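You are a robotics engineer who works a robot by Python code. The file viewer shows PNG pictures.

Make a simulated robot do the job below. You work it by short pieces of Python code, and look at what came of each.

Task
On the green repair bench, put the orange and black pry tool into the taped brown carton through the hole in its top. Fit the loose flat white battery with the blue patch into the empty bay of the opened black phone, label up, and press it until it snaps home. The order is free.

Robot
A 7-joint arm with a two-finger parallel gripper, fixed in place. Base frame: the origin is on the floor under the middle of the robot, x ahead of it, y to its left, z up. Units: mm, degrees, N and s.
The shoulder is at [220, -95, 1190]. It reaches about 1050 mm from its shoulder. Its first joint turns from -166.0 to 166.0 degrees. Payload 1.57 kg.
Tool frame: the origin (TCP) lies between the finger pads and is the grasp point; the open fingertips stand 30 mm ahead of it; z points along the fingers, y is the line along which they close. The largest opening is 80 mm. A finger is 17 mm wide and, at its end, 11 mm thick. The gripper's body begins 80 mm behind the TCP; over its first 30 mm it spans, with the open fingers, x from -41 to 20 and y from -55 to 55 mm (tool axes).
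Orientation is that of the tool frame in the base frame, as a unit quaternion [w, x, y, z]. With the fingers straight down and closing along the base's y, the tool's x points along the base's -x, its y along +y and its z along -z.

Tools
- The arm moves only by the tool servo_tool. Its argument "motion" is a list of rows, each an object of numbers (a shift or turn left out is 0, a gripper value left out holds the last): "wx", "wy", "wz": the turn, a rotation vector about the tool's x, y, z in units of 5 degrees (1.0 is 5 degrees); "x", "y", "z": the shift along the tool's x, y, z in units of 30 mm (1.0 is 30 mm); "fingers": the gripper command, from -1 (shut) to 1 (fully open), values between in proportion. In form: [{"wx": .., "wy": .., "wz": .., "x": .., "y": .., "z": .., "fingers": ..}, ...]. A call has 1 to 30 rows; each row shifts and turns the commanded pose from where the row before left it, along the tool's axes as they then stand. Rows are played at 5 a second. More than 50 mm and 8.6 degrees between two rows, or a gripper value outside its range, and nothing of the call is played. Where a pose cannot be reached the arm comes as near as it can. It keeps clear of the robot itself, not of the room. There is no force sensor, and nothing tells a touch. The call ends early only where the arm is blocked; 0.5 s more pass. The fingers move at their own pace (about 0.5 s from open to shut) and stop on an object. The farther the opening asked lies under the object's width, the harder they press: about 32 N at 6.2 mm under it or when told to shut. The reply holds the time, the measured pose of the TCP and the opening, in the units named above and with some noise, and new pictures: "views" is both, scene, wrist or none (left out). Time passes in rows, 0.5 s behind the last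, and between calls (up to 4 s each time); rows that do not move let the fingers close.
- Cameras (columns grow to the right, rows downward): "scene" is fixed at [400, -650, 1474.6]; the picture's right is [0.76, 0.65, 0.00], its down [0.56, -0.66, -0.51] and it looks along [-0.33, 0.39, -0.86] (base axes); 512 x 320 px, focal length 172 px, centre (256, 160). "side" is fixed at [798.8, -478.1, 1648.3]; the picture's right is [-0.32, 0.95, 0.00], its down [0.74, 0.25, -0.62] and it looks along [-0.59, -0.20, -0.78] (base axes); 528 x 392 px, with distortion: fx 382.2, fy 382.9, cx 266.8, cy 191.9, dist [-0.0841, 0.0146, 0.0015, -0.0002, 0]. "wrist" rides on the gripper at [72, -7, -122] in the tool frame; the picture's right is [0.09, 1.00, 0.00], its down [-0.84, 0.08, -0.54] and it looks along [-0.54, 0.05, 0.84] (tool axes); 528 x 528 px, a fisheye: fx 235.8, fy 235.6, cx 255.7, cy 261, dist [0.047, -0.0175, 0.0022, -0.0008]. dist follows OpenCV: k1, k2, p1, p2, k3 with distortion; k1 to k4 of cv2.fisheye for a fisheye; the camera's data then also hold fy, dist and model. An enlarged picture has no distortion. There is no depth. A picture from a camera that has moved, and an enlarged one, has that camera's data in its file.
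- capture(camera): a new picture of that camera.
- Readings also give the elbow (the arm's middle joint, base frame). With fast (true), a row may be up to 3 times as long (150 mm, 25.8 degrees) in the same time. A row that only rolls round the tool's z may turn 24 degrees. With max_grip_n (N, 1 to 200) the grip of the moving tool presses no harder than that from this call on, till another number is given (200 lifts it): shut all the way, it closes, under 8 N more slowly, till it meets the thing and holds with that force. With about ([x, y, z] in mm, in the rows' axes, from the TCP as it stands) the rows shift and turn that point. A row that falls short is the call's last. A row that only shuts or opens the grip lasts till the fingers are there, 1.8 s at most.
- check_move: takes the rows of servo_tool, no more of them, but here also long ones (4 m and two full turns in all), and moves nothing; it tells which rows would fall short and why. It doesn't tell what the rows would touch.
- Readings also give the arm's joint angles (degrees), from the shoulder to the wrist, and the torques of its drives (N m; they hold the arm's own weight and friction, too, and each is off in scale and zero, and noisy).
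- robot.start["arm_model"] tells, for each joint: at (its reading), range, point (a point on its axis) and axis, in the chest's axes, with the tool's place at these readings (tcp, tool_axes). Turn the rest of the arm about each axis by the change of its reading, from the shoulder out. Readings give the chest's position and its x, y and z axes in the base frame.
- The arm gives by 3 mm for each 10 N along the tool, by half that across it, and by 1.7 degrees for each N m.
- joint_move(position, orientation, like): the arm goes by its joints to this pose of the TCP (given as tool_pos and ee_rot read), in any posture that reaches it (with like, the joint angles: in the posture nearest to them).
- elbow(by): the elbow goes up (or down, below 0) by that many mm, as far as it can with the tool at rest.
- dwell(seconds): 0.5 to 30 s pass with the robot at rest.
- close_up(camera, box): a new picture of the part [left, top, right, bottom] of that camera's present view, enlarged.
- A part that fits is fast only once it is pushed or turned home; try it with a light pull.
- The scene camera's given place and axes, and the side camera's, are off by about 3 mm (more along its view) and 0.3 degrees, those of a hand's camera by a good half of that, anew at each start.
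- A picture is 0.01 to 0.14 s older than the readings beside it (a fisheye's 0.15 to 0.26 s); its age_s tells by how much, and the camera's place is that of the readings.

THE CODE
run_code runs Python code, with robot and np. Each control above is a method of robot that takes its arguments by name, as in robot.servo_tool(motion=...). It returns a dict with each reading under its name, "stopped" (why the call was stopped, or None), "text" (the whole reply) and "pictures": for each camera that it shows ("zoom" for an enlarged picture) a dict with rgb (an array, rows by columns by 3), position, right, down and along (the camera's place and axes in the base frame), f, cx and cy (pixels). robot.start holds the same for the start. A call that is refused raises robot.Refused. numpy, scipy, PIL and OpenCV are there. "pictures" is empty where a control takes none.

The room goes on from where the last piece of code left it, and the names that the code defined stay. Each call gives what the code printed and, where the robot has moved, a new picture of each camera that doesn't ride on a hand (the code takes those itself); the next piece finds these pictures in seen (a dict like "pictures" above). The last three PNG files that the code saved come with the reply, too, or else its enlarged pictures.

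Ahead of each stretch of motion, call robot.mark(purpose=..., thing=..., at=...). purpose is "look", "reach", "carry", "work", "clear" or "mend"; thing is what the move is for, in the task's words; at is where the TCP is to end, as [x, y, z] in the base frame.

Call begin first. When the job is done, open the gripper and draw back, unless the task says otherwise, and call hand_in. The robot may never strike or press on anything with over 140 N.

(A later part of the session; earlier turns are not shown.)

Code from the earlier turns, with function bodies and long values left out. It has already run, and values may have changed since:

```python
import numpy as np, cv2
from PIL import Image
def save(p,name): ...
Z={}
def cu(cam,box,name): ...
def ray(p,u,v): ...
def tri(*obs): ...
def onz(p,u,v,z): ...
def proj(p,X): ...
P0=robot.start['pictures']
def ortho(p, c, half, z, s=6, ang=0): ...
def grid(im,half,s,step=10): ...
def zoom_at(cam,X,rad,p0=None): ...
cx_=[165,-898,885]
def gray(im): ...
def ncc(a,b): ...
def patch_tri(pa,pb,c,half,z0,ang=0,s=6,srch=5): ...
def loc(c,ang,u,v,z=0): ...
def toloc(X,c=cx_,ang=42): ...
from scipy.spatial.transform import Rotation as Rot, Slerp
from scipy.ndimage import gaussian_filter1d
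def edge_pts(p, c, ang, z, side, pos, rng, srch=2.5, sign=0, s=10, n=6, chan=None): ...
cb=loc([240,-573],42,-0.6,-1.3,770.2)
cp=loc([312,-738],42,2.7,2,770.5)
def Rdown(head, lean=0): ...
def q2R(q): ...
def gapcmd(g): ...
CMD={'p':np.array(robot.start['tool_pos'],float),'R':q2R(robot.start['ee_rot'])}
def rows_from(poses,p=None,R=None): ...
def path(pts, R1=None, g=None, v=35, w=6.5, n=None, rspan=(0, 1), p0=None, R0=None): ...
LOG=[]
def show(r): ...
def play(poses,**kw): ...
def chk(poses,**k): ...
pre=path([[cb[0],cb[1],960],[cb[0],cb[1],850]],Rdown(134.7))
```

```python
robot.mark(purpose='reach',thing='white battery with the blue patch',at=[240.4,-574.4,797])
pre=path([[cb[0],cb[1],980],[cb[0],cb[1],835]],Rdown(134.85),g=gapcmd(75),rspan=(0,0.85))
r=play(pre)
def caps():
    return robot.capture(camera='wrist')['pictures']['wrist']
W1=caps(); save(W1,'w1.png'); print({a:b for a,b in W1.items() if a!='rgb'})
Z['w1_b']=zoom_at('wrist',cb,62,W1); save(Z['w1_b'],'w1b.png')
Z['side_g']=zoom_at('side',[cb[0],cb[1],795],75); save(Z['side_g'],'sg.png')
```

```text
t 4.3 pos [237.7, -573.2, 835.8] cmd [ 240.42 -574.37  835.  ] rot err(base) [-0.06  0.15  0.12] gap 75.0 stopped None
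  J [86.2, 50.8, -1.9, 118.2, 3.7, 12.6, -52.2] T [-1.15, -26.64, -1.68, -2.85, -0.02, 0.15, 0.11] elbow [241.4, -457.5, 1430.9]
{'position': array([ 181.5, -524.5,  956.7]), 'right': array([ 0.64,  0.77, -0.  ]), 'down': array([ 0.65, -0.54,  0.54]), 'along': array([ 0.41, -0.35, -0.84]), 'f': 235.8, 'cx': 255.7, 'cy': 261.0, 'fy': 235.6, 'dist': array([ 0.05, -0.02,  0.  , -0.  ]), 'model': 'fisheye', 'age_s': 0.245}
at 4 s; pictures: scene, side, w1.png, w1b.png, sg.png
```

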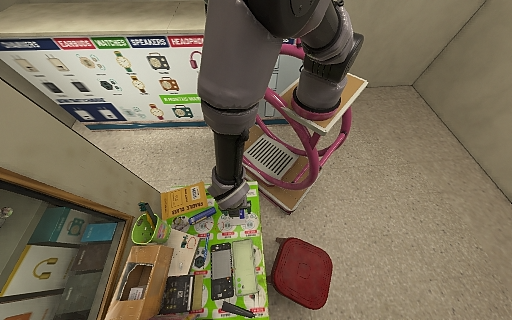

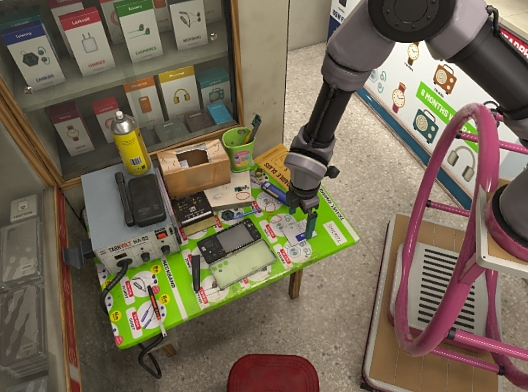

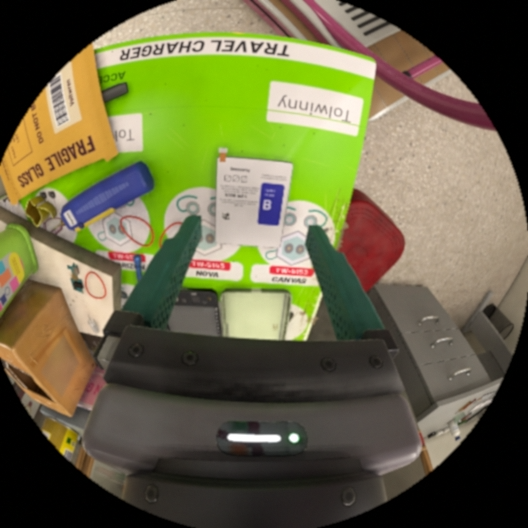

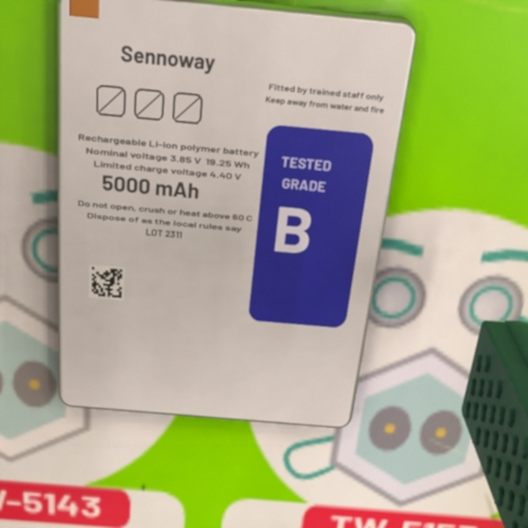

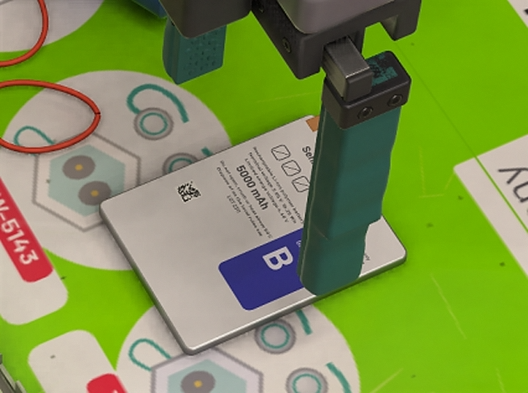

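```python
r=robot.capture(camera='wrist'); print(r.keys()); print(r['text'])
ps=[];ax=[]
for i in range(12):
    r=robot.capture(camera='wrist'); w=r['pictures']['wrist']; ps.append(w['position']); ax.append(np.r_[w['right'],w['along']])
    print(r.get('tool_pos'),r.get('ee_rot'),w['position'],np.round(w['right'],4).tolist(),r.get('clock'))
print(np.mean(ps,0),np.std(ps,0))
print(LOG[-1]['text'])
```

```text
dict_keys(['stopped', 'text', 'taken', 'pictures'])
taken
None None [ 181.5 -524.5  956.7] [0.64, 0.7684, -0.0033] None
None None [ 181.5 -524.5  956.7] [0.64, 0.7684, -0.0033] None
None None [ 181.5 -524.5  956.7] [0.64, 0.7684, -0.0033] None
None None [ 181.5 -524.5  956.7] [0.64, 0.7684, -0.0033] None
None None [ 181.5 -524.5  956.7] [0.64, 0.7684, -0.0033] None
None None [ 181.5 -524.5  956.7] [0.64, 0.7684, -0.0033] None
None None [ 181.5 -524.5  956.7] [0.64, 0.7684, -0.0033] None
None None [ 181.5 -524.5  956.7] [0.64, 0.7684, -0.0033] None
None None [ 181.5 -524.5  956.7] [0.64, 0.7684, -0.0033] None
None None [ 181.5 -524.5  956.7] [0.64, 0.7684, -0.0033] None
None None [ 181.5 -524.5  956.7] [0.64, 0.7684, -0.0033] None
None None [ 181.5 -524.5  956.7] [0.64, 0.7684, -0.0033] None
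[ 181.5 -524.5  956.7] [0. 0. 0.]
clock: 4.3
tool_pos: [237.7, -573.2, 835.8]
ee_rot: [-0.001, 0.383, 0.924, -0.001]
finger_gap: 75.0
joint angles: [86.2, 50.8, -1.9, 118.2, 3.7, 12.6, -52.2]
joint torques: [-1.15, -26.64, -1.68, -2.85, -0.02, 0.15, 0.11]
elbow: [241.4, -457.5, 1430.9]
joints allow a turn about the tool's z of: [300.0, -180.0]
chest position: [221.2, -1.3, 1189.3]
chest axes: [[1.0, 0.0, -0.0006], [0.0, 1.0, 0.0018], [0.0006, -0.0018, 1.0]]
at 4 s; pictures: none, as the robot has not moved
```

```python
cu('wrist',[155,195,243,283],'w1_fl'); cu('wrist',[280,200,368,288],'w1_fr')
Z['w1_b']=robot.close_up(camera='wrist',box=[190,135,320,265])['pictures']['zoom']
p=Z['w1_b']
print([edge_pts(p,cb,44.7,770.2,*a,sign=sg,srch=4) for a,sg in[(('u',-30.5,(-35,30)),1),(('u',30.5,(-35,35)),-1),(('v',-39.7,(-25,25)),1),(('v',39.7,(-20,25)),-1)]])
for n,u,v,h,z in [('B',12,2,8,769.5),('qr',-22,-14,5,769.5),('icons',-17,22,9,769.5),('benchR2',42,-8,8,765),('benchL2',-43,-10,5,765)]:
    print(n,*patch_tri(Z['side_b'],p,loc([240,-573],42,u,v),h,z,42,srch=6))
A=[Z['w1_fl']['rgb'],Z['w1_fr']['rgb']]
Image.fromarray(np.clip(np.hstack(A).astype(float)**0.7*5.3,0,255).astype(np.uint8)).resize((1584,792),Image.BICUBIC).save('f.png')
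Image.fromarray(np.hstack([grid(ortho(q,cb,55,770.2,7,44.85),55,7) for q in(Z['side_b'],p)])).save('ob.png')
cu('side',[280,195,330,245],'s1_f'); Image.fromarray(Z['s1_f']['rgb']).resize((1056,786),Image.BICUBIC).save('s1_f.png')
```

```text
w1_fl 5.48 times; it has an f, cx and cy of its own 1292.4 597.8 396.2 (528, 528, 3)
w1_fr 5.36 times; it has an f, cx and cy of its own 1264.2 -131.0 365.1 (528, 528, 3)
[(np.float64(-33.33), np.float64(49.49), 1.69), (np.float64(31.27), np.float64(37.49), 0.64), (np.float64(-39.57), np.float64(47.14), 2.43), (np.float64(38.15), np.float64(39.27), 1.15)]
B [ 243.25 -564.38  762.67] [0.2, 0.2] 0.4
qr [ 230.08 -600.97  766.87] [2.5, 2.5] 0.15
icons [ 212.45 -571.58  771.2 ] [3.8, 3.8] 0.14
benchR2 [ 271.99 -551.31  757.24] [0.2, 0.2] 0.26
benchL2 [ 213.81 -609.74  763.88] [0.3, 0.3] 0.63
s1_f 7.84 times; it has an f, cx and cy of its own 2995.6 -36.5 -24.1 (393, 528, 3)
at 4 s; pictures: f.png, ob.png, s1_f.png
```

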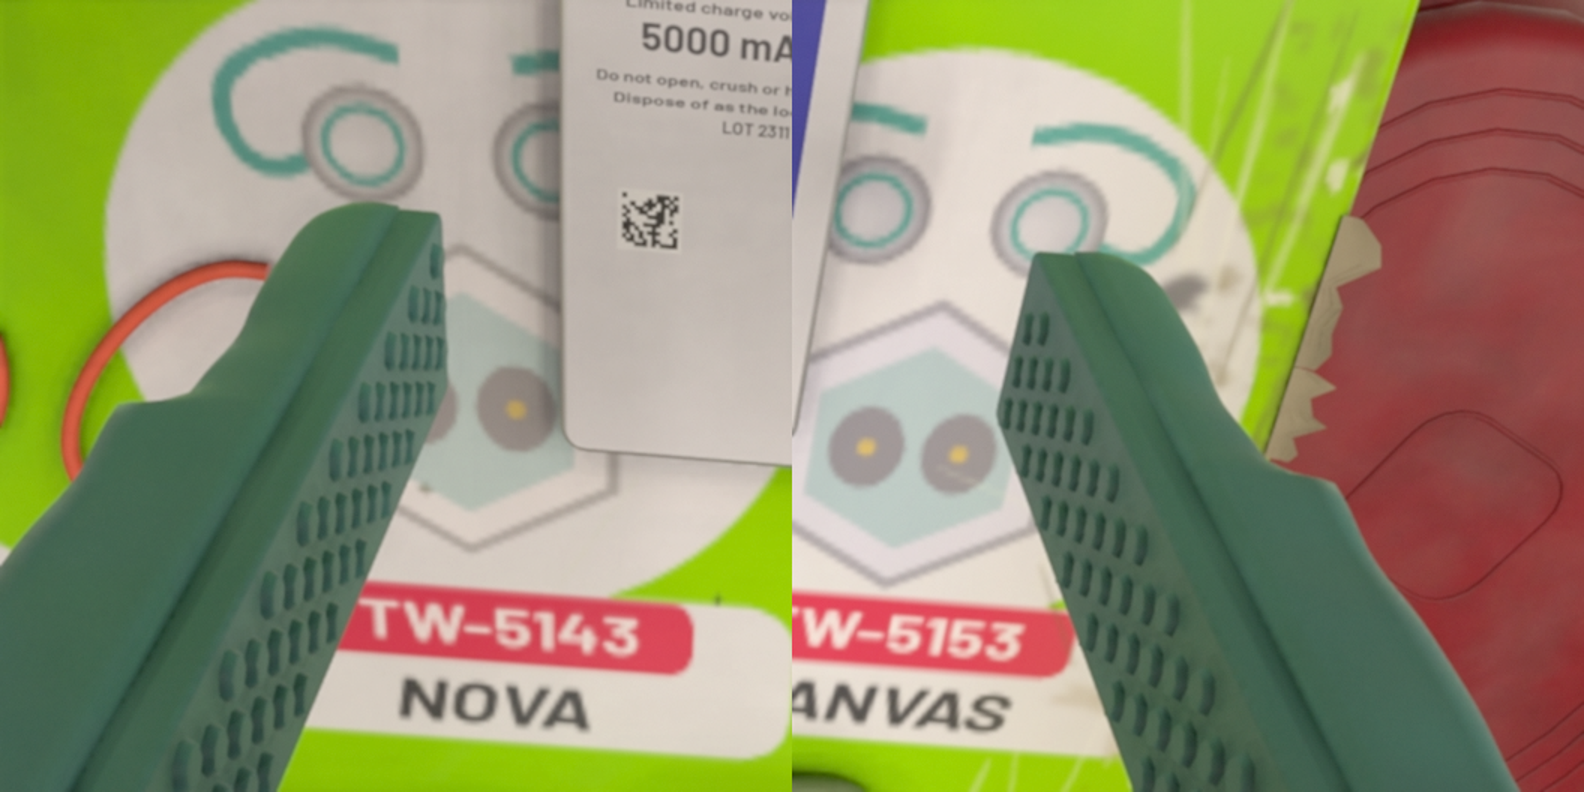

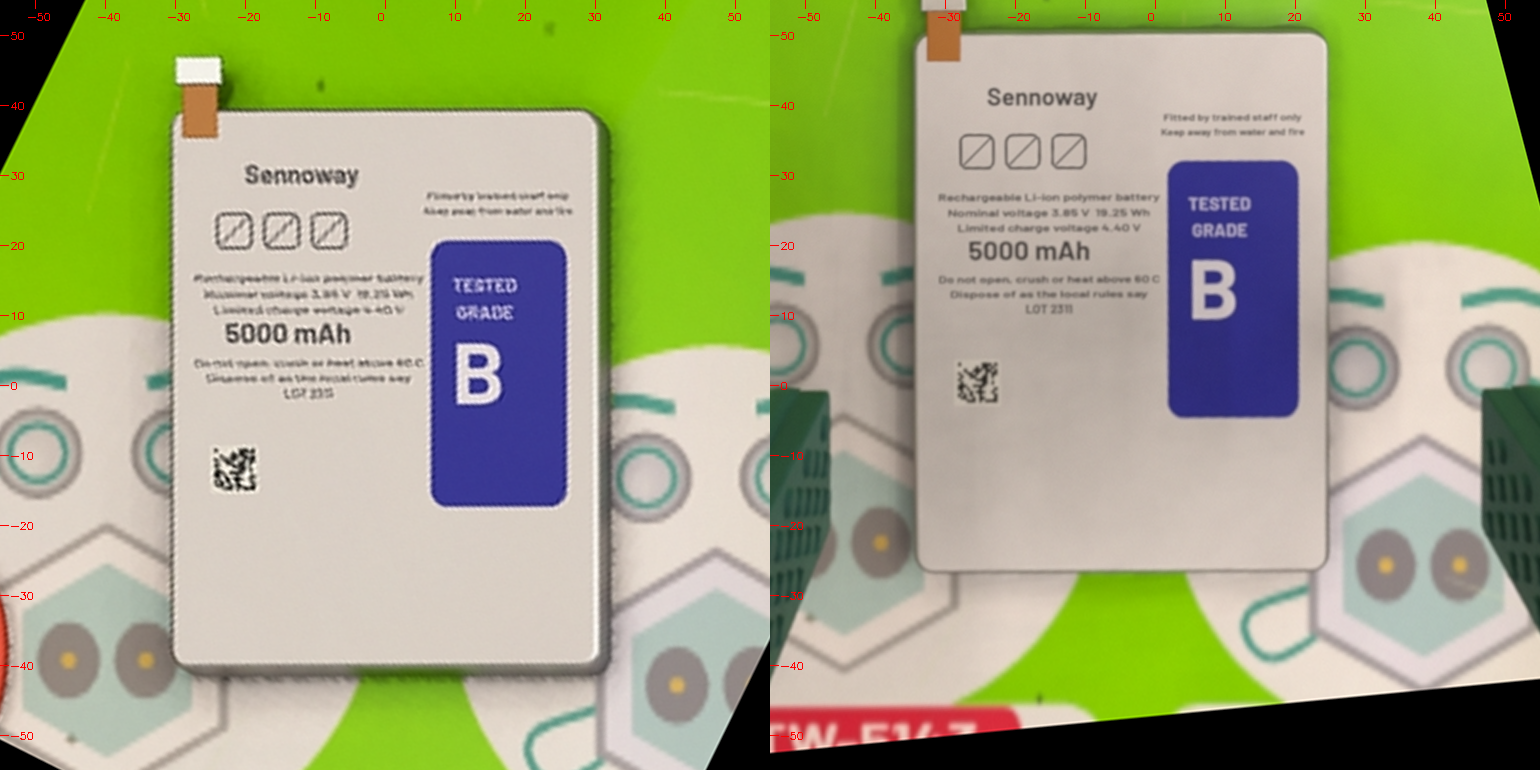

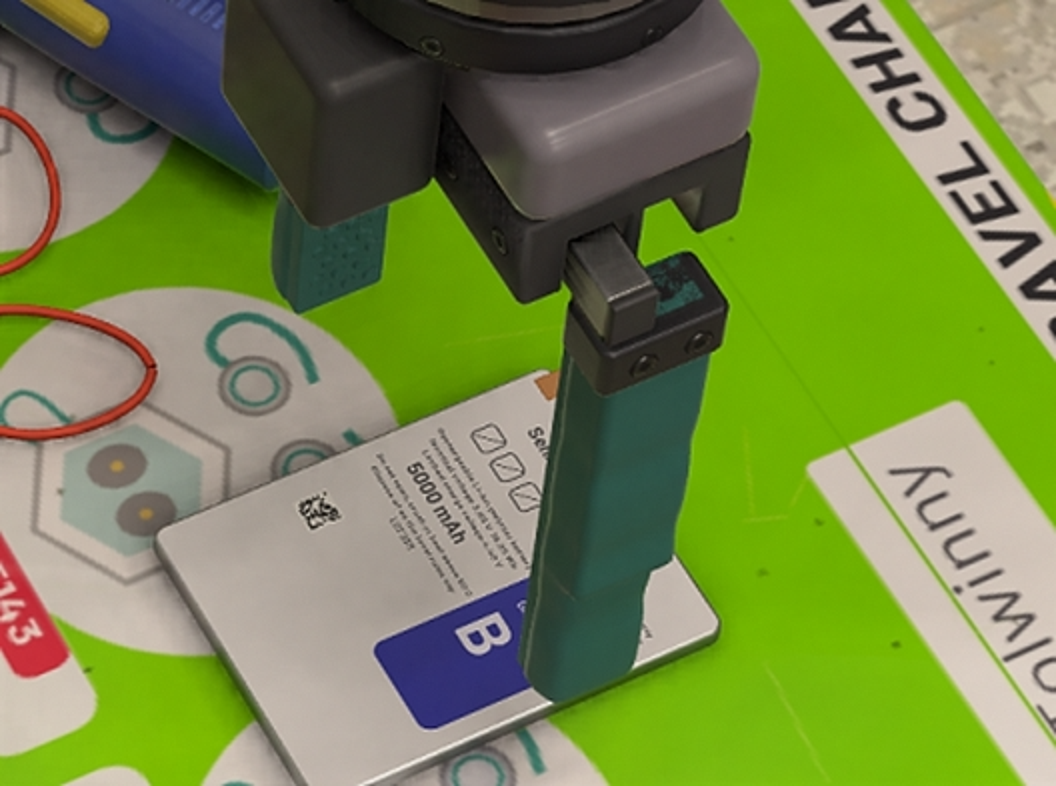

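```python
tipsW=[(Z['w1_fl'],440/1.5,212/1.5),(Z['w1_fl'],447/1.5,378/1.5),(Z['w1_fr'],(1036-792)/1.5,254/1.5),(Z['w1_fr'],(997-792)/1.5,416/1.5)]
T=np.array([onz(*o,804.7) for o in tipsW]); print(T); print('mid',T.mean(0),'gap',np.linalg.norm(T[0]-T[2]),np.linalg.norm(T[1]-T[3]),'w',np.linalg.norm(T[0]-T[1]),np.linalg.norm(T[2]-T[3]))
print([toloc(t,T.mean(0),44.85) for t in T])
print('side: left finger corners',onz(Z['s1_f'],298/2,313/2,804.7),onz(Z['s1_f'],381/2,279/2,804.7))
print(tri(tipsW[0],(Z['s1_f'],381/2,279/2)),tri(tipsW[1],(Z['s1_f'],298/2,313/2)))
Z['w1_w']=robot.close_up(camera='wrist',box=[100,20,390,310])['pictures']['zoom']
Image.fromarray(np.hstack([grid(ortho(q,[230,-570],150,z,2.5,44.85),150,2.5,20) for q,z in((Z['w1_w'],758),(seen['side'],765))])).save('ob.png')
```

```text
[[ 203.09 -592.31  804.7 ]
 [ 213.94 -603.08  804.7 ]
 [ 257.23 -538.6   804.7 ]
 [ 268.5  -550.    804.7 ]]
mid [ 235.69 -571.    804.7 ] gap 76.270042244384 76.12159827215058 w 15.291438772700271 16.026270833151496
[array([-38.15,   7.88, 804.7 ]), array([-38.05,  -7.41, 804.7 ]), array([ 38.12,   7.77, 804.7 ]), array([ 38.07,  -8.25, 804.7 ])]
side: left finger corners [ 218.43 -607.96  804.7 ] [ 206.98 -596.45  804.7 ]
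(array([ 203.58, -596.15,  798.9 ]), [1.2, 1.2]) (array([ 214.92, -607.71,  798.44]), [1.3, 1.3])
at 4 s; pictures: ob.png
```

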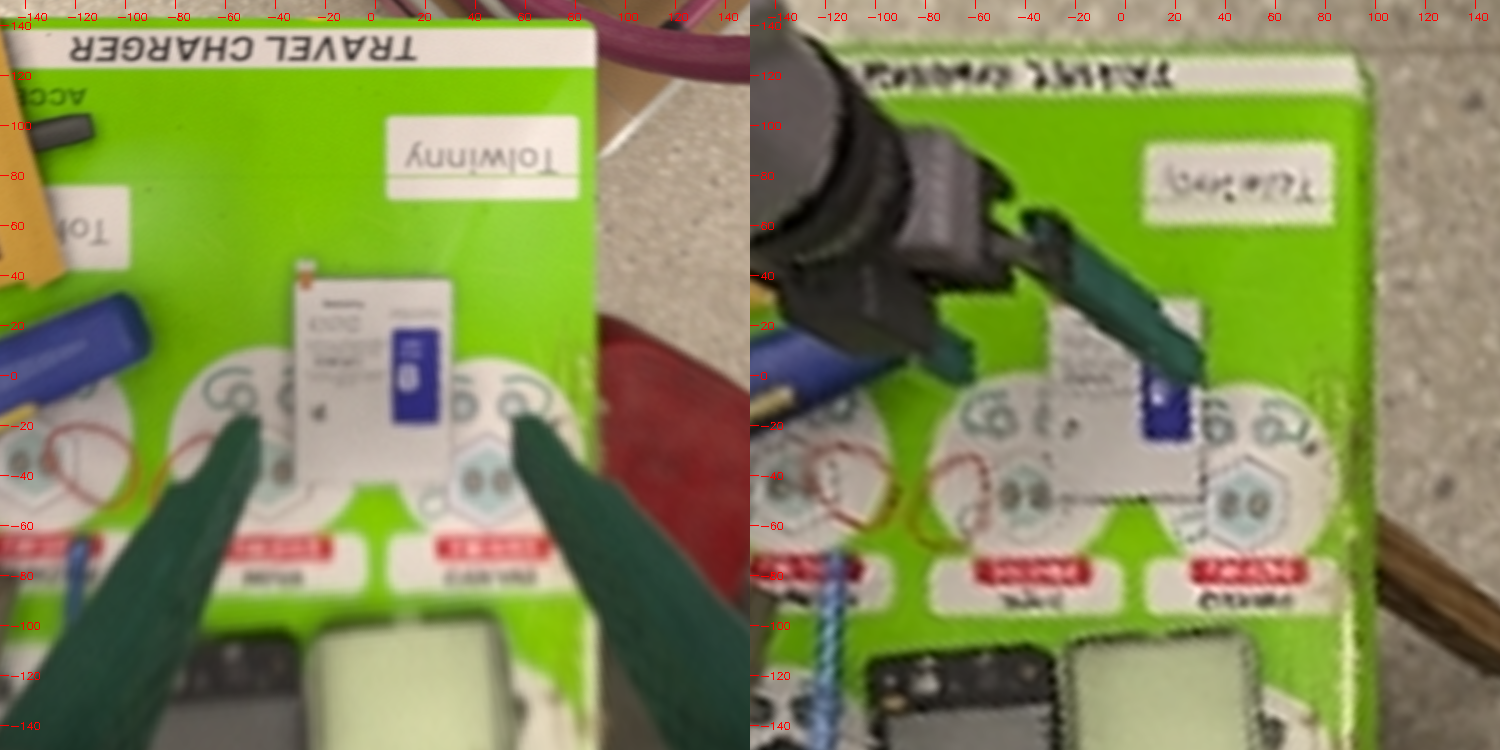

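```python
from scipy.optimize import least_squares
def basis(p): return np.stack([p['right'],p['down'],p['along']],1)
def camdir(p,u,v):
    o,d=ray(p,u,v); return np.linalg.solve(basis(p),d)
OBS=[]  # dict(group, obs=[(cam,dir,sig)], X0)
CAM0={'side':P0['side'],'scene':P0['scene'],'w0':P0['wrist'],'w1':W1}
def hp(g): return g-cv2.GaussianBlur(g,(0,0),8)
def match(na,pa,nb,pb,c,half,za,zb_,group,ang=45,s=4,ph=5,srch=4,off=(0,0),nmax=40,thr=0.85,sig=(0.4,0.4),excl=None):
    A=ortho(pa,c,half,za,s,ang); cB=loc(c,ang,*off); hw,hh=(half,half) if np.isscalar(half) else half
    B=ortho(pb,cB,half,zb_,s,ang)
    gA=cv2.GaussianBlur(gray(A),(0,0),1.2); gB=cv2.GaussianBlur(gray(B),(0,0),1.2)
    m=int((ph+srch)*s)+1; mask=cv2.erode(((A.sum(2)>0)&(B.sum(2)>0)).astype(np.uint8),np.ones((2*m,2*m),np.uint8),borderValue=0)
    cs=cv2.goodFeaturesToTrack(gA,nmax*3,0.01,ph*s*1.3,mask=mask,blockSize=int(ph*s)); n=0
    if cs is None: return 0
    k=int(ph*s); q=int(srch*s)
    for x,y in cs[:,0].astype(int):
        u,v=x/s-hw,hh-y/s
        if excl is not None and excl(u,v): continue
        R=cv2.matchTemplate(gB[y-k-q:y+k+q+1,x-k-q:x+k+q+1],gA[y-k:y+k+1,x-k:x+k+1],cv2.TM_CCOEFF_NORMED); j,i=np.unravel_index(R.argmax(),R.shape)
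        if R.max()<thr or not(0<i<2*q and 0<j<2*q): continue
        sub=lambda m_,c_,p_:(m_-p_)/(2*(m_-2*c_+p_))
        du=(i+sub(*R[j,i-1:i+2])-q)/s; dv=-(j+sub(*R[j-1:j+2,i])-q)/s
        Xa=loc(c,ang,u,v,za); Xb=loc(cB,ang,u+du,v+dv,zb_)
        o=[]
        for nm,p,X,sg in((na,pa,Xa,sig[0]),(nb,pb,Xb,sig[1])):
            d=np.linalg.solve(basis(p),X-p['position']); o.append((nm,d/np.linalg.norm(d),max(sg/p['f'],0.1/np.linalg.norm(d))))
        OBS.append(dict(g=group,o=o,X=Xa)); n+=1
        if n>=nmax: break
    return n
# fixed pair
print(match('side',Z['side_b'],'scene',Z['scene_b'],cb,(35,42),770.2,770.2,'bat',44.85,excl=lambda u,v:abs(u)>23 or abs(v)>32))
print(match('side',Z['side_b'],'scene',Z['scene_b'],cb,75,765.5,765.5,'bench',44.85,excl=lambda u,v:abs(u)<39 and abs(v)<52))
print(match('side',Z['side_c'],'scene',Z['scene_c'],cp,(45,115),770.5,770.5,'phone',48.7,ph=3,srch=3,excl=lambda u,v:abs(u)>30 or -45<v<43 or v>60 or v<-92 or (u>15 and v<-40)))
print(match('side',Z['side_x'],'scene',Z['scene_x'],cx_,(55,95),885,885,'box',42,thr=0.75,excl=lambda u,v:abs(u)>34 or (-56<v<30 and u>-30) or v>70))
for c in([330,-625,765],[170,-520,765],[230,-460,765],[430,-760,765],[250,-680,765]):
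    a=zoom_at('side',c,65); b=zoom_at('scene',c,65)
    print(c,match('side',a,'scene',b,c,65,765,765,'benchr',45,thr=0.93,nmax=14))
for c in([-300,-450,0],[300,-250,0],[450,-450,0],[-150,-650,0],[-400,-700,0],[-500,-300,0]):
    try:
        a=zoom_at('side',c,130); b=zoom_at('scene',c,130)
        print(c,match('side',a,'scene',b,c,130,0,0,'floor',45,s=1,ph=25,srch=25,thr=0.7,nmax=8))
    except Exception as e: print(c,'x',str(e)[:60])
# wrist 1
print(match('side',Z['side_b'],'w1',Z['w1_b'],cb,(35,42),770.2,762.7,'bat',44.85,off=(-4.5,9.5),excl=lambda u,v:abs(u)>23 or abs(v)>32))
print(match('scene',Z['scene_b'],'w1',Z['w1_b'],cb,(35,42),770.2,762.7,'bat',44.85,off=(-4.5,9.5),excl=lambda u,v:abs(u)>23 or abs(v)>32))
for c in(loc(cb,45,0,0,765),loc(cb,45,45,90,765),loc(cb,45,-50,110,765),loc(cb,45,0,-65,765),loc(cb,45,-100,-40,765),loc(cb,45,70,-10,765)):
    b=zoom_at('wrist',c+[-10,4,-7],60,W1)
    for nm,a in(('side',zoom_at('side',c,65)),('side',Z['side_b']),('scene',Z['scene_b'])):
        print(match(nm,a,'w1',b,c,60,765.5,758,'benchr',44.85,off=(-4.5,9.5),thr=0.9,nmax=10),end=' ')
print(len(OBS))
cu('side',[255,135,345,225],'s1_h')
save(Z['s_hand'],'s_hand.png')
```

```text
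17
11
17
4
[330, -625, 765] 14
[170, -520, 765] 0
[230, -460, 765] 7
[430, -760, 765] 14
[250, -680, 765] 14
[-300, -450, 0] 0
[300, -250, 0] 4
[450, -450, 0] 0
[-150, -650, 0] 0
[-400, -700, 0] 0
[-500, -300, 0] 8
17
19
10 10 10 10 0 0 10 2 0 10 5 2 10 2 2 7 6 10 252
s1_h 4.35 times; it has an f, cx and cy of its own 1661.3 118.5 248.4 (393, 528, 3)
at 4 s; pictures: s1_h.png, s_hand.png
```

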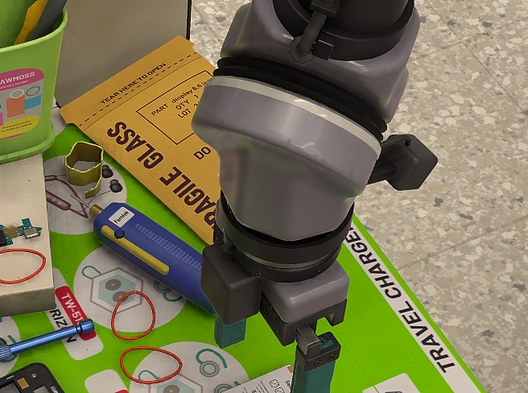

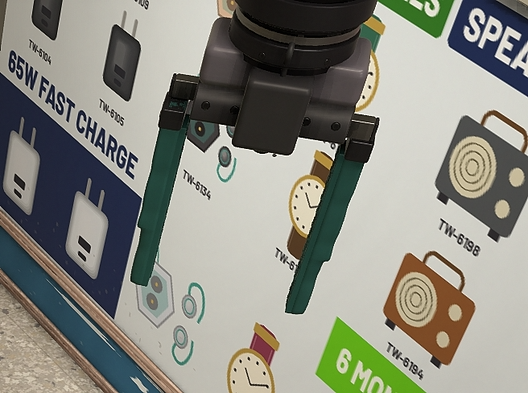

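```python
def orthon(M):
    U,_,Vt=np.linalg.svd(M); return Rot.from_matrix(U@Vt)
SHOT={'w0':dict(cam=P0['wrist'],pos=np.array(robot.start['tool_pos']),R=q2R(robot.start['ee_rot']),gap=80),
      'w1':dict(cam=W1,pos=np.array(LOG[0]['tool_pos']),R=q2R(LOG[0]['ee_rot']),gap=75)}
Rm0=Rot.concatenate([s['R'].inv()*orthon(basis(s['cam'])) for s in SHOT.values()]).mean(); tm0=np.array([72,-7,-122.])
print(np.round(Rm0.as_matrix(),4).tolist())
TIP=[] # (shot, sx, sy, cam, dir, sig)
for (sx,sy),o in zip([(1,-1),(-1,-1),(1,1),(-1,1)],tipsW): TIP.append(('w1',sx,sy,'w1',camdir(*o),1.0/o[0]['f']))
TIP+= [('w1',1,-1,'side',camdir(Z['s1_f'],381/2,279/2),1/2995),('w1',-1,-1,'side',camdir(Z['s1_f'],298/2,313/2),1/2995),
       ('w0',-1,-1,'side',camdir(Z['s_hand'],147,285),1.5/1395),('w0',-1,1,'side',camdir(Z['s_hand'],286,311),1.5/1395)]
GZ={'bat':0,'bench':1,'benchr':1,'phone':2,'box':3}
def unpack(x):
    cams={};tcp={}
    for i,nm in enumerate(('side','scene')):
        d=x[i*6:i*6+6]; cams[nm]=(P0[nm]['position']+d[:3],orthon(basis(P0[nm]))*Rot.from_rotvec(np.radians(d[3:])))
    m=x[12:18]; gz=x[18:22]; fg=x[22:25]
    for i,(nm,s) in enumerate(SHOT.items()):
        d=x[25+6*i:31+6*i]; Rt=orthon(basis(s['cam']))*Rm0.inv(); pt=s['cam']['position']-Rt.apply(tm0)+d[:3]; Rt=Rot.from_rotvec(np.radians(d[3:]))*Rt
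        tcp[nm]=(pt,Rt); cams[nm]=(pt+Rt.apply(tm0+m[:3]),Rt*Rm0*Rot.from_rotvec(np.radians(m[3:])))
    return cams,tcp,gz,fg
def resid(x,detail=False):
    cams,tcp,gz,fg=unpack(x); M={k:(v[0],v[1].as_matrix()) for k,v in cams.items()}
    r=[x[0:3]/[3,3,5],x[3:6]/.3,x[6:9]/[3,3,5],x[9:12]/.3,x[12:15]/[1.7,1.7,2.2],x[15:18]/.18,(fg-[7.8,0,30])/[.5,.5,.7]]
    for i,(nm,s) in enumerate(SHOT.items()):
        d=x[25+6*i:31+6*i]; r+=[d[:3]/1.0,d[3:]/.12,(tcp[nm][0]-s['pos'])/1.2]
    O=np.array([[M[c][0] for c,_,_ in ob['o']] for ob in OBS]); D=np.array([[M[c][1]@d for c,d,_ in ob['o']] for ob in OBS]); S=np.array([[s for _,_,s in ob['o']] for ob in OBS])
    z=np.array([gz[GZ[ob['g']]] if ob['g'] in GZ else 0 for ob in OBS])
    t=(z[:,None]-O[...,2])/D[...,2]; X=O+D*t[...,None]; sg=np.sqrt(((S*t*1.3)**2).sum(1))
    sg=sg*np.array([{'box':3,'phone':1.5,'floor':1.5}.get(ob['g'],1) for ob in OBS])
    e=(X[:,0,:2]-X[:,1,:2])/sg[:,None]; rt=[]
    for sh,sx,sy,c,d,s in TIP:
        Xp=tcp[sh][0]+tcp[sh][1].apply([sx*fg[0],sy*(SHOT[sh]['gap']/2+fg[1]),fg[2]]); v=M[c][1].T@(Xp-M[c][0])
        rt.append((v[:2]/v[2]-d[:2]/d[2])/s)
    if detail: return e,np.array(rt),X
    e=np.sign(e)*np.sqrt(2*np.log1p(e**2/2))
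    return np.concatenate(r+[e.ravel(),np.ravel(rt)])
def solve(x0=None):
    n=25+6*len(SHOT); x=np.zeros(n); x[18:22]=[765,760,767,882]; x[22:25]=[7.8,0,30]
    if x0 is not None: x[:len(x0)]=x0
    s=least_squares(resid,x,x_scale='jac'); sd=np.sqrt(np.diag(np.linalg.inv(s.jac.T@s.jac)))
    x=s.x; print('side',x[:6],'scene',x[6:12],'mount',x[12:18],'\nz',x[18:22],sd[18:22],'fing',x[22:25],'\nshots',x[25:].reshape(-1,6))
    e,rt,_=resid(x,True)
    for g in sorted(set(o['g'] for o in OBS)): m=np.array([o['g']==g for o in OBS]); print(g,m.sum(),np.median(np.abs(e[m]),0),end='; ')
    print('\ntips',rt.ravel()); return x
XS=solve()
def fix(p,nm):
    c=unpack(XS)[0][nm]; q=dict(p); M=c[1].as_matrix(); q.update(position=c[0],right=M[:,0],down=M[:,1],along=M[:,2]); return q
cams,tcp,gz,fg=unpack(XS); print({k:(v[0],np.degrees((v[1]*Rdown(134.85).inv()).as_rotvec())) for k,v in tcp.items()})
cb2=onz(fix(Z['scene_b'],'scene'),*proj(Z['scene_b'],cb)[0],gz[0]); cp2=onz(fix(Z['scene_p'],'scene'),*proj(Z['scene_p'],loc(cp,48.7,-.45,.15,770.5))[0],gz[2]); print(cb2,cp2)
for nm,p in(('side',Z['side_b']),('scene',Z['scene_b']),('w1',Z['w1_b'])):
    print(nm,np.array([edge_pts(fix(p,nm),cb2,44.85,gz[0],*a,sign=sg,srch=1.5) for a,sg in[(('u',-30.5,(-35,30)),1),(('u',30.5,(-35,35)),-1),(('v',-39.7,(-25,25)),1),(('v',39.7,(-20,25)),-1)]]).ravel())
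```

```text
[[0.0919, -0.8372, -0.539], [0.9958, 0.0776, 0.0493], [0.0005, -0.5413, 0.8408]]
side [-2.31  3.69 -1.9   0.06 -0.03 -0.2 ] scene [-3.33  2.42 -5.73  0.17 -0.34 -0.33] mount [-0.63  0.75  0.62 -0.11  0.13 -0.22] 
z [762.73 758.61 764.55 885.63] [0.96 0.96 1.03 1.97] fing [ 7.82  0.45 29.72] 
shots [[-0.06 -1.57  1.44 -0.    0.    0.  ]
 [ 0.87 -1.24  0.4   0.07 -0.13 -0.15]]
bat 53 [0.12 0.11]; bench 11 [0.15 0.12]; benchr 155 [0.37 0.34]; box 4 [0.02 0.11]; floor 12 [0.09 0.09]; phone 17 [0.1 0.1]; 
tips [ 0.12 -0.2  -0.84  2.56 -0.15  0.01  0.32 -2.22 -0.04  0.91  1.29  0.15
  0.8   0.41 -0.59  0.23]
{'w0': (array([  16.82, -450.84, 1185.03]), array([ 0.16,  0.04, 45.18])), 'w1': (array([ 237.81, -571.9 ,  834.98]), array([ 0.01,  0.04, -0.06]))}
[ 233.44 -572.3   762.73] [ 307.05 -732.62  764.55]
side [-30.5   45.26   0.03  30.58  45.23   0.03 -39.55  45.22   0.02  39.93
  45.02   0.03]
scene [-30.33  45.17   0.03  30.27  45.16   0.03 -39.67  45.01   0.03  39.96
  45.02   0.03]
w1 [-30.76  45.05   0.04  30.12  44.81   0.03 -39.35  45.11   0.04  40.23
  45.26   0.02]
at 4 s; pictures: none, as the robot has not moved
```

```python
robot.mark(purpose='reach',thing='white battery with the blue patch',at=[233.3,-572.1,790])
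r=play(path([[235.9,-574.6,815],[235.9,-574.6,790]],Rdown(135.1),v=12))
def shot(nm,r):
    W=caps(); SHOT[nm]=dict(cam=W,pos=np.array(r['tool_pos']),R=q2R(r['ee_rot']),gap=r['finger_gap']); return W
W2=shot('w2',r); print(W2['position'])
cu('wrist',[175,150,345,320],'w2_b'); cu('wrist',[155,195,243,283],'w2_fl'); cu('wrist',[280,200,368,288],'w2_fr')
cu('side',[275,205,325,255],'s2_f'); Image.fromarray(Z['s2_f']['rgb']).resize((1056,786),Image.BICUBIC).save('s2_f.png')
A=[Z['w2_fl']['rgb'],Z['w2_fr']['rgb']]
Image.fromarray(np.clip(np.hstack(A).astype(float)**0.7*5.3,0,255).astype(np.uint8)).resize((1584,792),Image.BICUBIC).save('f.png')
save(Z['w2_b'],'w2_b.png')
```

```text
t 5.7 pos [233.7, -573.9, 790.6] cmd [ 235.9 -574.6  790. ] rot err(base) [-0.06  0.15 -0.13] gap 75.0 stopped None
  J [87.4, 56.8, -1.2, 115.8, 4.3, 8.5, -51.4] T [-1.12, -27.69, -1.32, -2.24, -0.02, 0.07, 0.08] elbow [239.2, -478.2, 1394.9]
[ 178.3 -525.4  911.4]
w2_b 2.78 times; it has an f, cx and cy of its own 656.1 249.2 349.8 (528, 528, 3)
w2_fl 5.48 times; it has an f, cx and cy of its own 1292.4 597.8 396.2 (528, 528, 3)
w2_fr 5.36 times; it has an f, cx and cy of its own 1264.2 -131.0 365.1 (528, 528, 3)
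s2_f 7.84 times; it has an f, cx and cy of its own 2995.6 2.9 -102.7 (393, 528, 3)
at 6 s; pictures: scene, side, s2_f.png, f.png, w2_b.png
```

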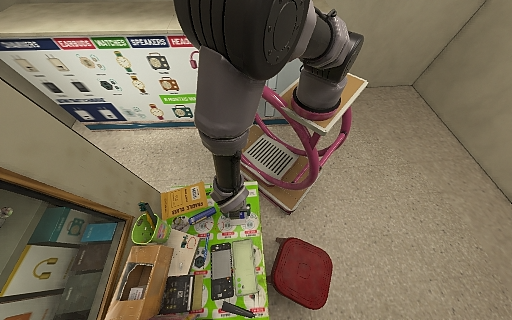

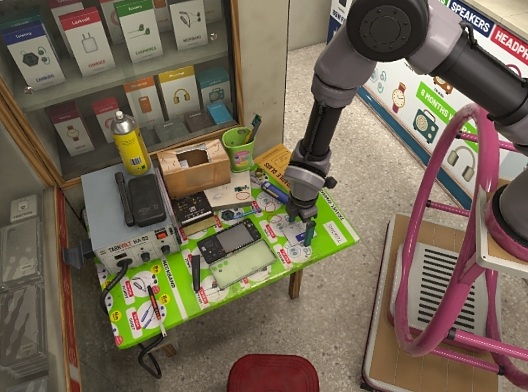

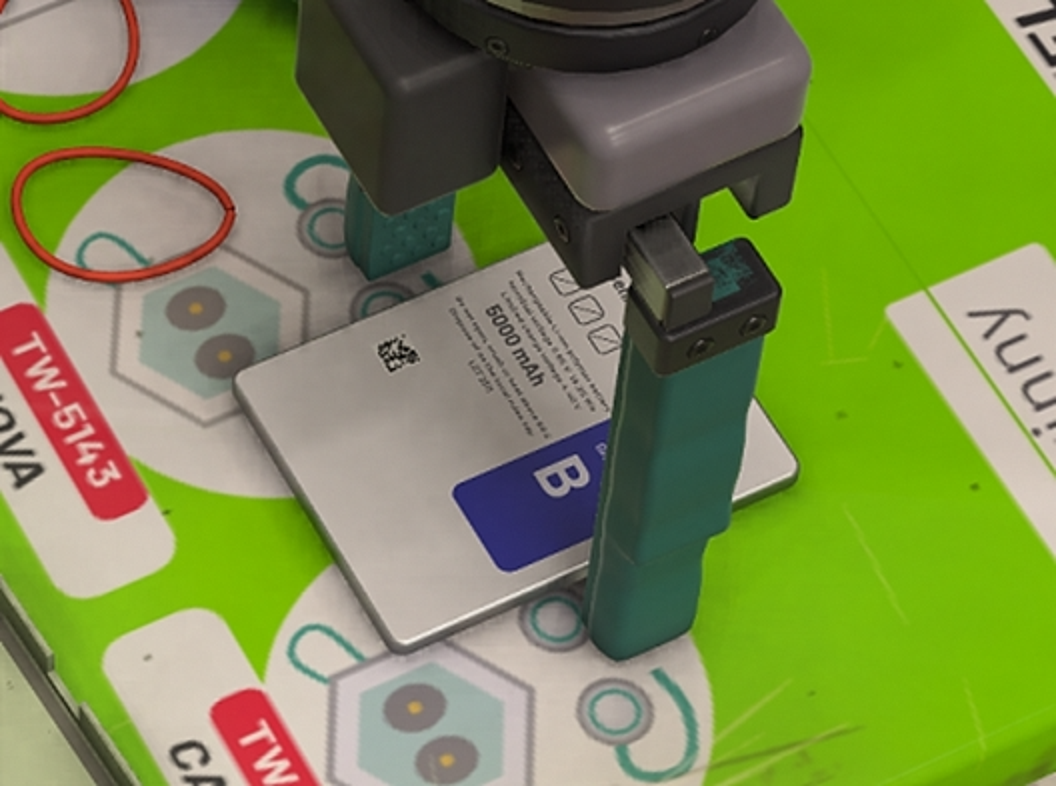

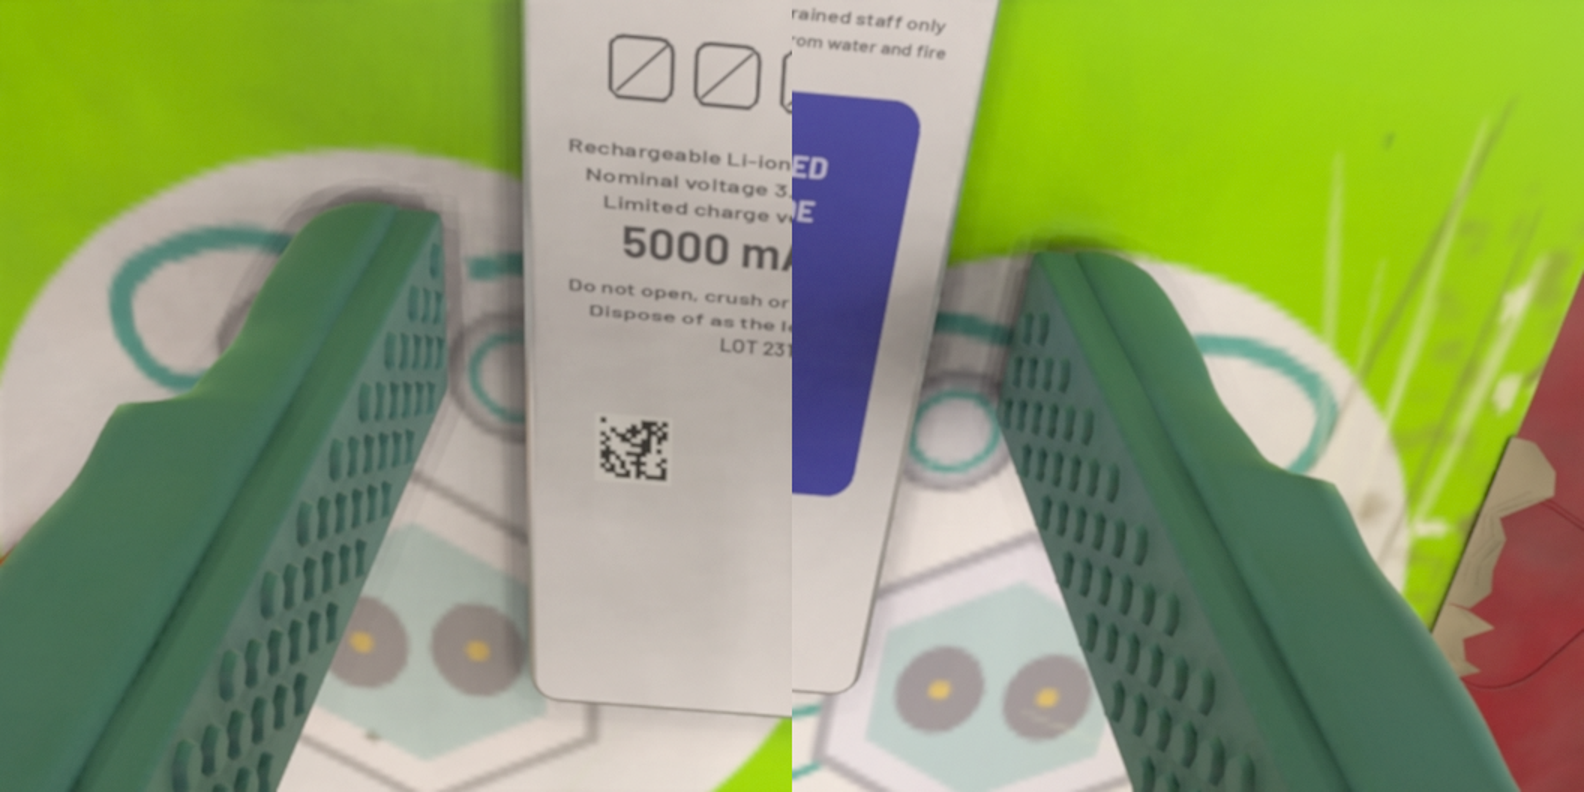

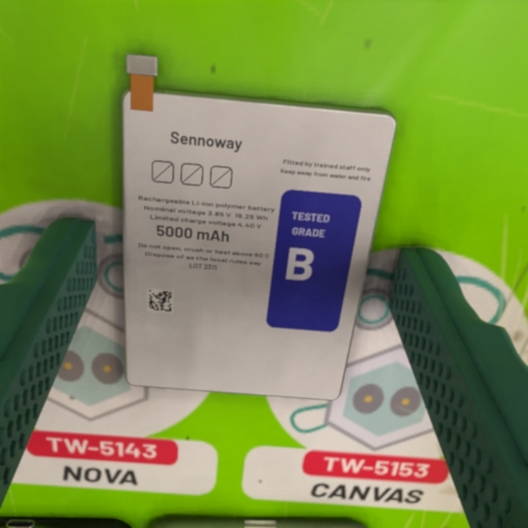

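```python
def match2(na,pa,nb,pb,*a,**k):
    return match(na,fix(pa,na),nb,fix(pb,nb),*a,**k)
XS=solve(XS)
ex=lambda u,v:abs(u)>23 or abs(v)>32
print(match2('side',Z['side_b'],'w2',Z['w2_b'],cb2,(35,42),762.7,762.7,'bat',45,excl=ex),match2('w1',Z['w1_b'],'w2',Z['w2_b'],cb2,(35,42),762.7,762.7,'bat',45,excl=ex))
Z['w2_w']=robot.close_up(camera='wrist',box=[130,120,390,330])['pictures']['zoom']
print(match2('side',Z['s2_f'],'w2',Z['w2_w'],cb2,(80,80),758.6,758.6,'benchr',45,ph=4,thr=.9,excl=lambda u,v:abs(u)<36 and abs(v)<48),
 match2('w1',Z['w1_w'],'w2',Z['w2_w'],cb2,(120,120),758.6,758.6,'benchr',45,thr=.93,excl=lambda u,v:abs(u)<38 and abs(v)<52))
for (sx,sy),o in zip([(1,-1),(-1,-1),(1,1),(-1,1)],tipsW): TIP.append(('w2',sx,sy,'w2',camdir(*o),1.0/o[0]['f']))
TIP+= [('w2',1,-1,'side',camdir(Z['s2_f'],450/2,246/2),1/2995),('w2',-1,-1,'side',camdir(Z['s2_f'],369/2,280/2),1/2995)]
XS=solve(XS); cams,tcp,gz,fg=unpack(XS); print(tcp['w2'][0],np.degrees((tcp['w2'][1]*Rdown(135.1).inv()).as_rotvec()),'tip over bench',tcp['w2'][0][2]-fg[2]-gz[1],'bat top',gz[0]-gz[1])
print(tri((fix(tipsW[0][0],'w2'),*tipsW[0][1:]),(fix(Z['s2_f'],'side'),225,123)),tri((fix(tipsW[1][0],'w2'),*tipsW[1][1:]),(fix(Z['s2_f'],'side'),369/2,140)))
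print(patch_tri(fix(Z['s2_f'],'side'),fix(Z['w2_b'],'w2'),loc(cb2,45,-21,-12),4,762.7,45),patch_tri(fix(Z['s2_f'],'side'),fix(Z['w2_b'],'w2'),loc(cb2,45,-38,-39),3,758.6,45))
```

```text
side [-2.31  3.69 -1.9   0.06 -0.03 -0.2 ] scene [-3.33  2.42 -5.73  0.17 -0.34 -0.33] mount [-0.63  0.75  0.62 -0.11  0.13 -0.22] 
z [762.73 758.61 764.55 885.63] [0.96 0.96 1.03 1.97] fing [ 7.82  0.45 29.72] 
shots [[-0.06 -1.57  1.44 -0.    0.    0.  ]
 [ 0.87 -1.24  0.4   0.07 -0.13 -0.15]
 [-0.03 -0.86  0.5   0.    0.    0.  ]]
bat 53 [0.12 0.11]; bench 11 [0.15 0.12]; benchr 155 [0.37 0.34]; box 4 [0.02 0.11]; floor 12 [0.09 0.09]; phone 17 [0.1 0.1]; 
tips [ 0.12 -0.2  -0.84  2.56 -0.15  0.01  0.32 -2.22 -0.04  0.91  1.29  0.15
  0.8   0.41 -0.59  0.23]
17 22
23 19
side [-1.98  3.92 -1.99  0.07 -0.06 -0.24] scene [-3.04  2.2  -5.79  0.18 -0.36 -0.38] mount [ 0.21  0.42 -0.19 -0.25  0.22 -0.28] 
z [762.49 758.33 764.27 885.39] [0.83 0.83 0.91 1.92] fing [ 7.88  0.71 29.76] 
shots [[-0.07 -1.82  1.4  -0.    0.   -0.  ]
 [ 1.4  -1.79 -0.76  0.13 -0.02 -0.19]
 [-0.59 -0.06  1.72 -0.03 -0.23 -0.  ]]
bat 92 [0.18 0.16]; bench 11 [0.13 0.12]; benchr 197 [0.44 0.32]; box 4 [0.02 0.11]; floor 12 [0.1  0.09]; phone 17 [0.1  0.09]; 
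tips [ 0.28 -0.51 -0.83  2.27 -0.08  0.37  0.14 -1.96 -1.34  2.36 -0.32  1.72
  0.7   0.37 -0.13  0.35  0.28 -0.51 -0.83  2.27 -0.08  0.37  0.14 -1.96
  1.26 -0.68  2.72 -1.72]
[ 233.18 -571.85  791.1 ] [-0.18 -0.09 -0.21] tip over bench 3.0049091754140136 bat top 4.158265982046032
(array([ 200.68, -593.69,  760.82]), [0.0, 0.0]) (array([ 211.84, -605.21,  759.85]), [0.2, 0.2])
(array([ 226.95, -595.62,  762.47]), [0.0, 0.0], 0.93) (array([ 234.  , -626.75,  758.31]), [0.1, 0.1], 0.98)
at 6 s; pictures: 094_zoom.png
```

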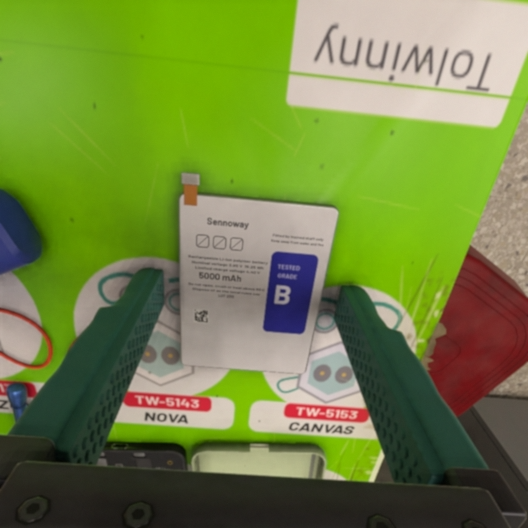

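```python
robot.mark(purpose='reach',thing='white battery with the blue patch',at=[233.2,-571.9,789.5])
q=CMD['p']+[0,0,-1.3]; R=Rdown(135.2)
r=play([(q,R,gapcmd(68)),(q,R,-1),(q,R,-1),(q,R,-1)],max_grip_n=20)
W3=shot('w3',r); print(W3['position'])
cu('wrist',[175,150,345,320],'w3_b')
cu('side',[275,205,325,255],'s3_f'); Image.fromarray(Z['s3_f']['rgb']).resize((1056,786),Image.BICUBIC).save('s3_f.png')
cu('wrist',[170,195,258,283],'w3_fl'); cu('wrist',[262,200,350,288],'w3_fr')
A=[Z['w3_fl']['rgb'],Z['w3_fr']['rgb']]
Image.fromarray(np.clip(np.hstack(A).astype(float)**0.7*5.3,0,255).astype(np.uint8)).resize((1584,792),Image.BICUBIC).save('f.png')
save(Z['w3_b'],'w3_b.png')
```

```text
t 7.2 pos [233.6, -572.3, 789.3] cmd [ 235.9 -574.6  788.7] rot err(base) [-0.04 -0.11  0.03] gap 61.4 stopped None
  J [87.8, 56.9, -0.8, 115.7, 4.1, 8.4, -51.7] T [-0.71, -26.3, -0.71, -2.69, -0.07, 0.14, 0.11] elbow [235.8, -481.4, 1392.1]
[ 177.7 -526.   911. ]
w3_b 2.78 times; it has an f, cx and cy of its own 656.1 249.2 349.8 (528, 528, 3)
s3_f 7.84 times; it has an f, cx and cy of its own 2995.6 2.9 -102.7 (393, 528, 3)
w3_fl 5.64 times; it has an f, cx and cy of its own 1329.0 514.3 397.4 (528, 528, 3)
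w3_fr 5.58 times; it has an f, cx and cy of its own 1314.9 -35.4 366.7 (528, 528, 3)
at 7 s; pictures: scene, side, w3_fr.png, f.png, w3_b.png
```

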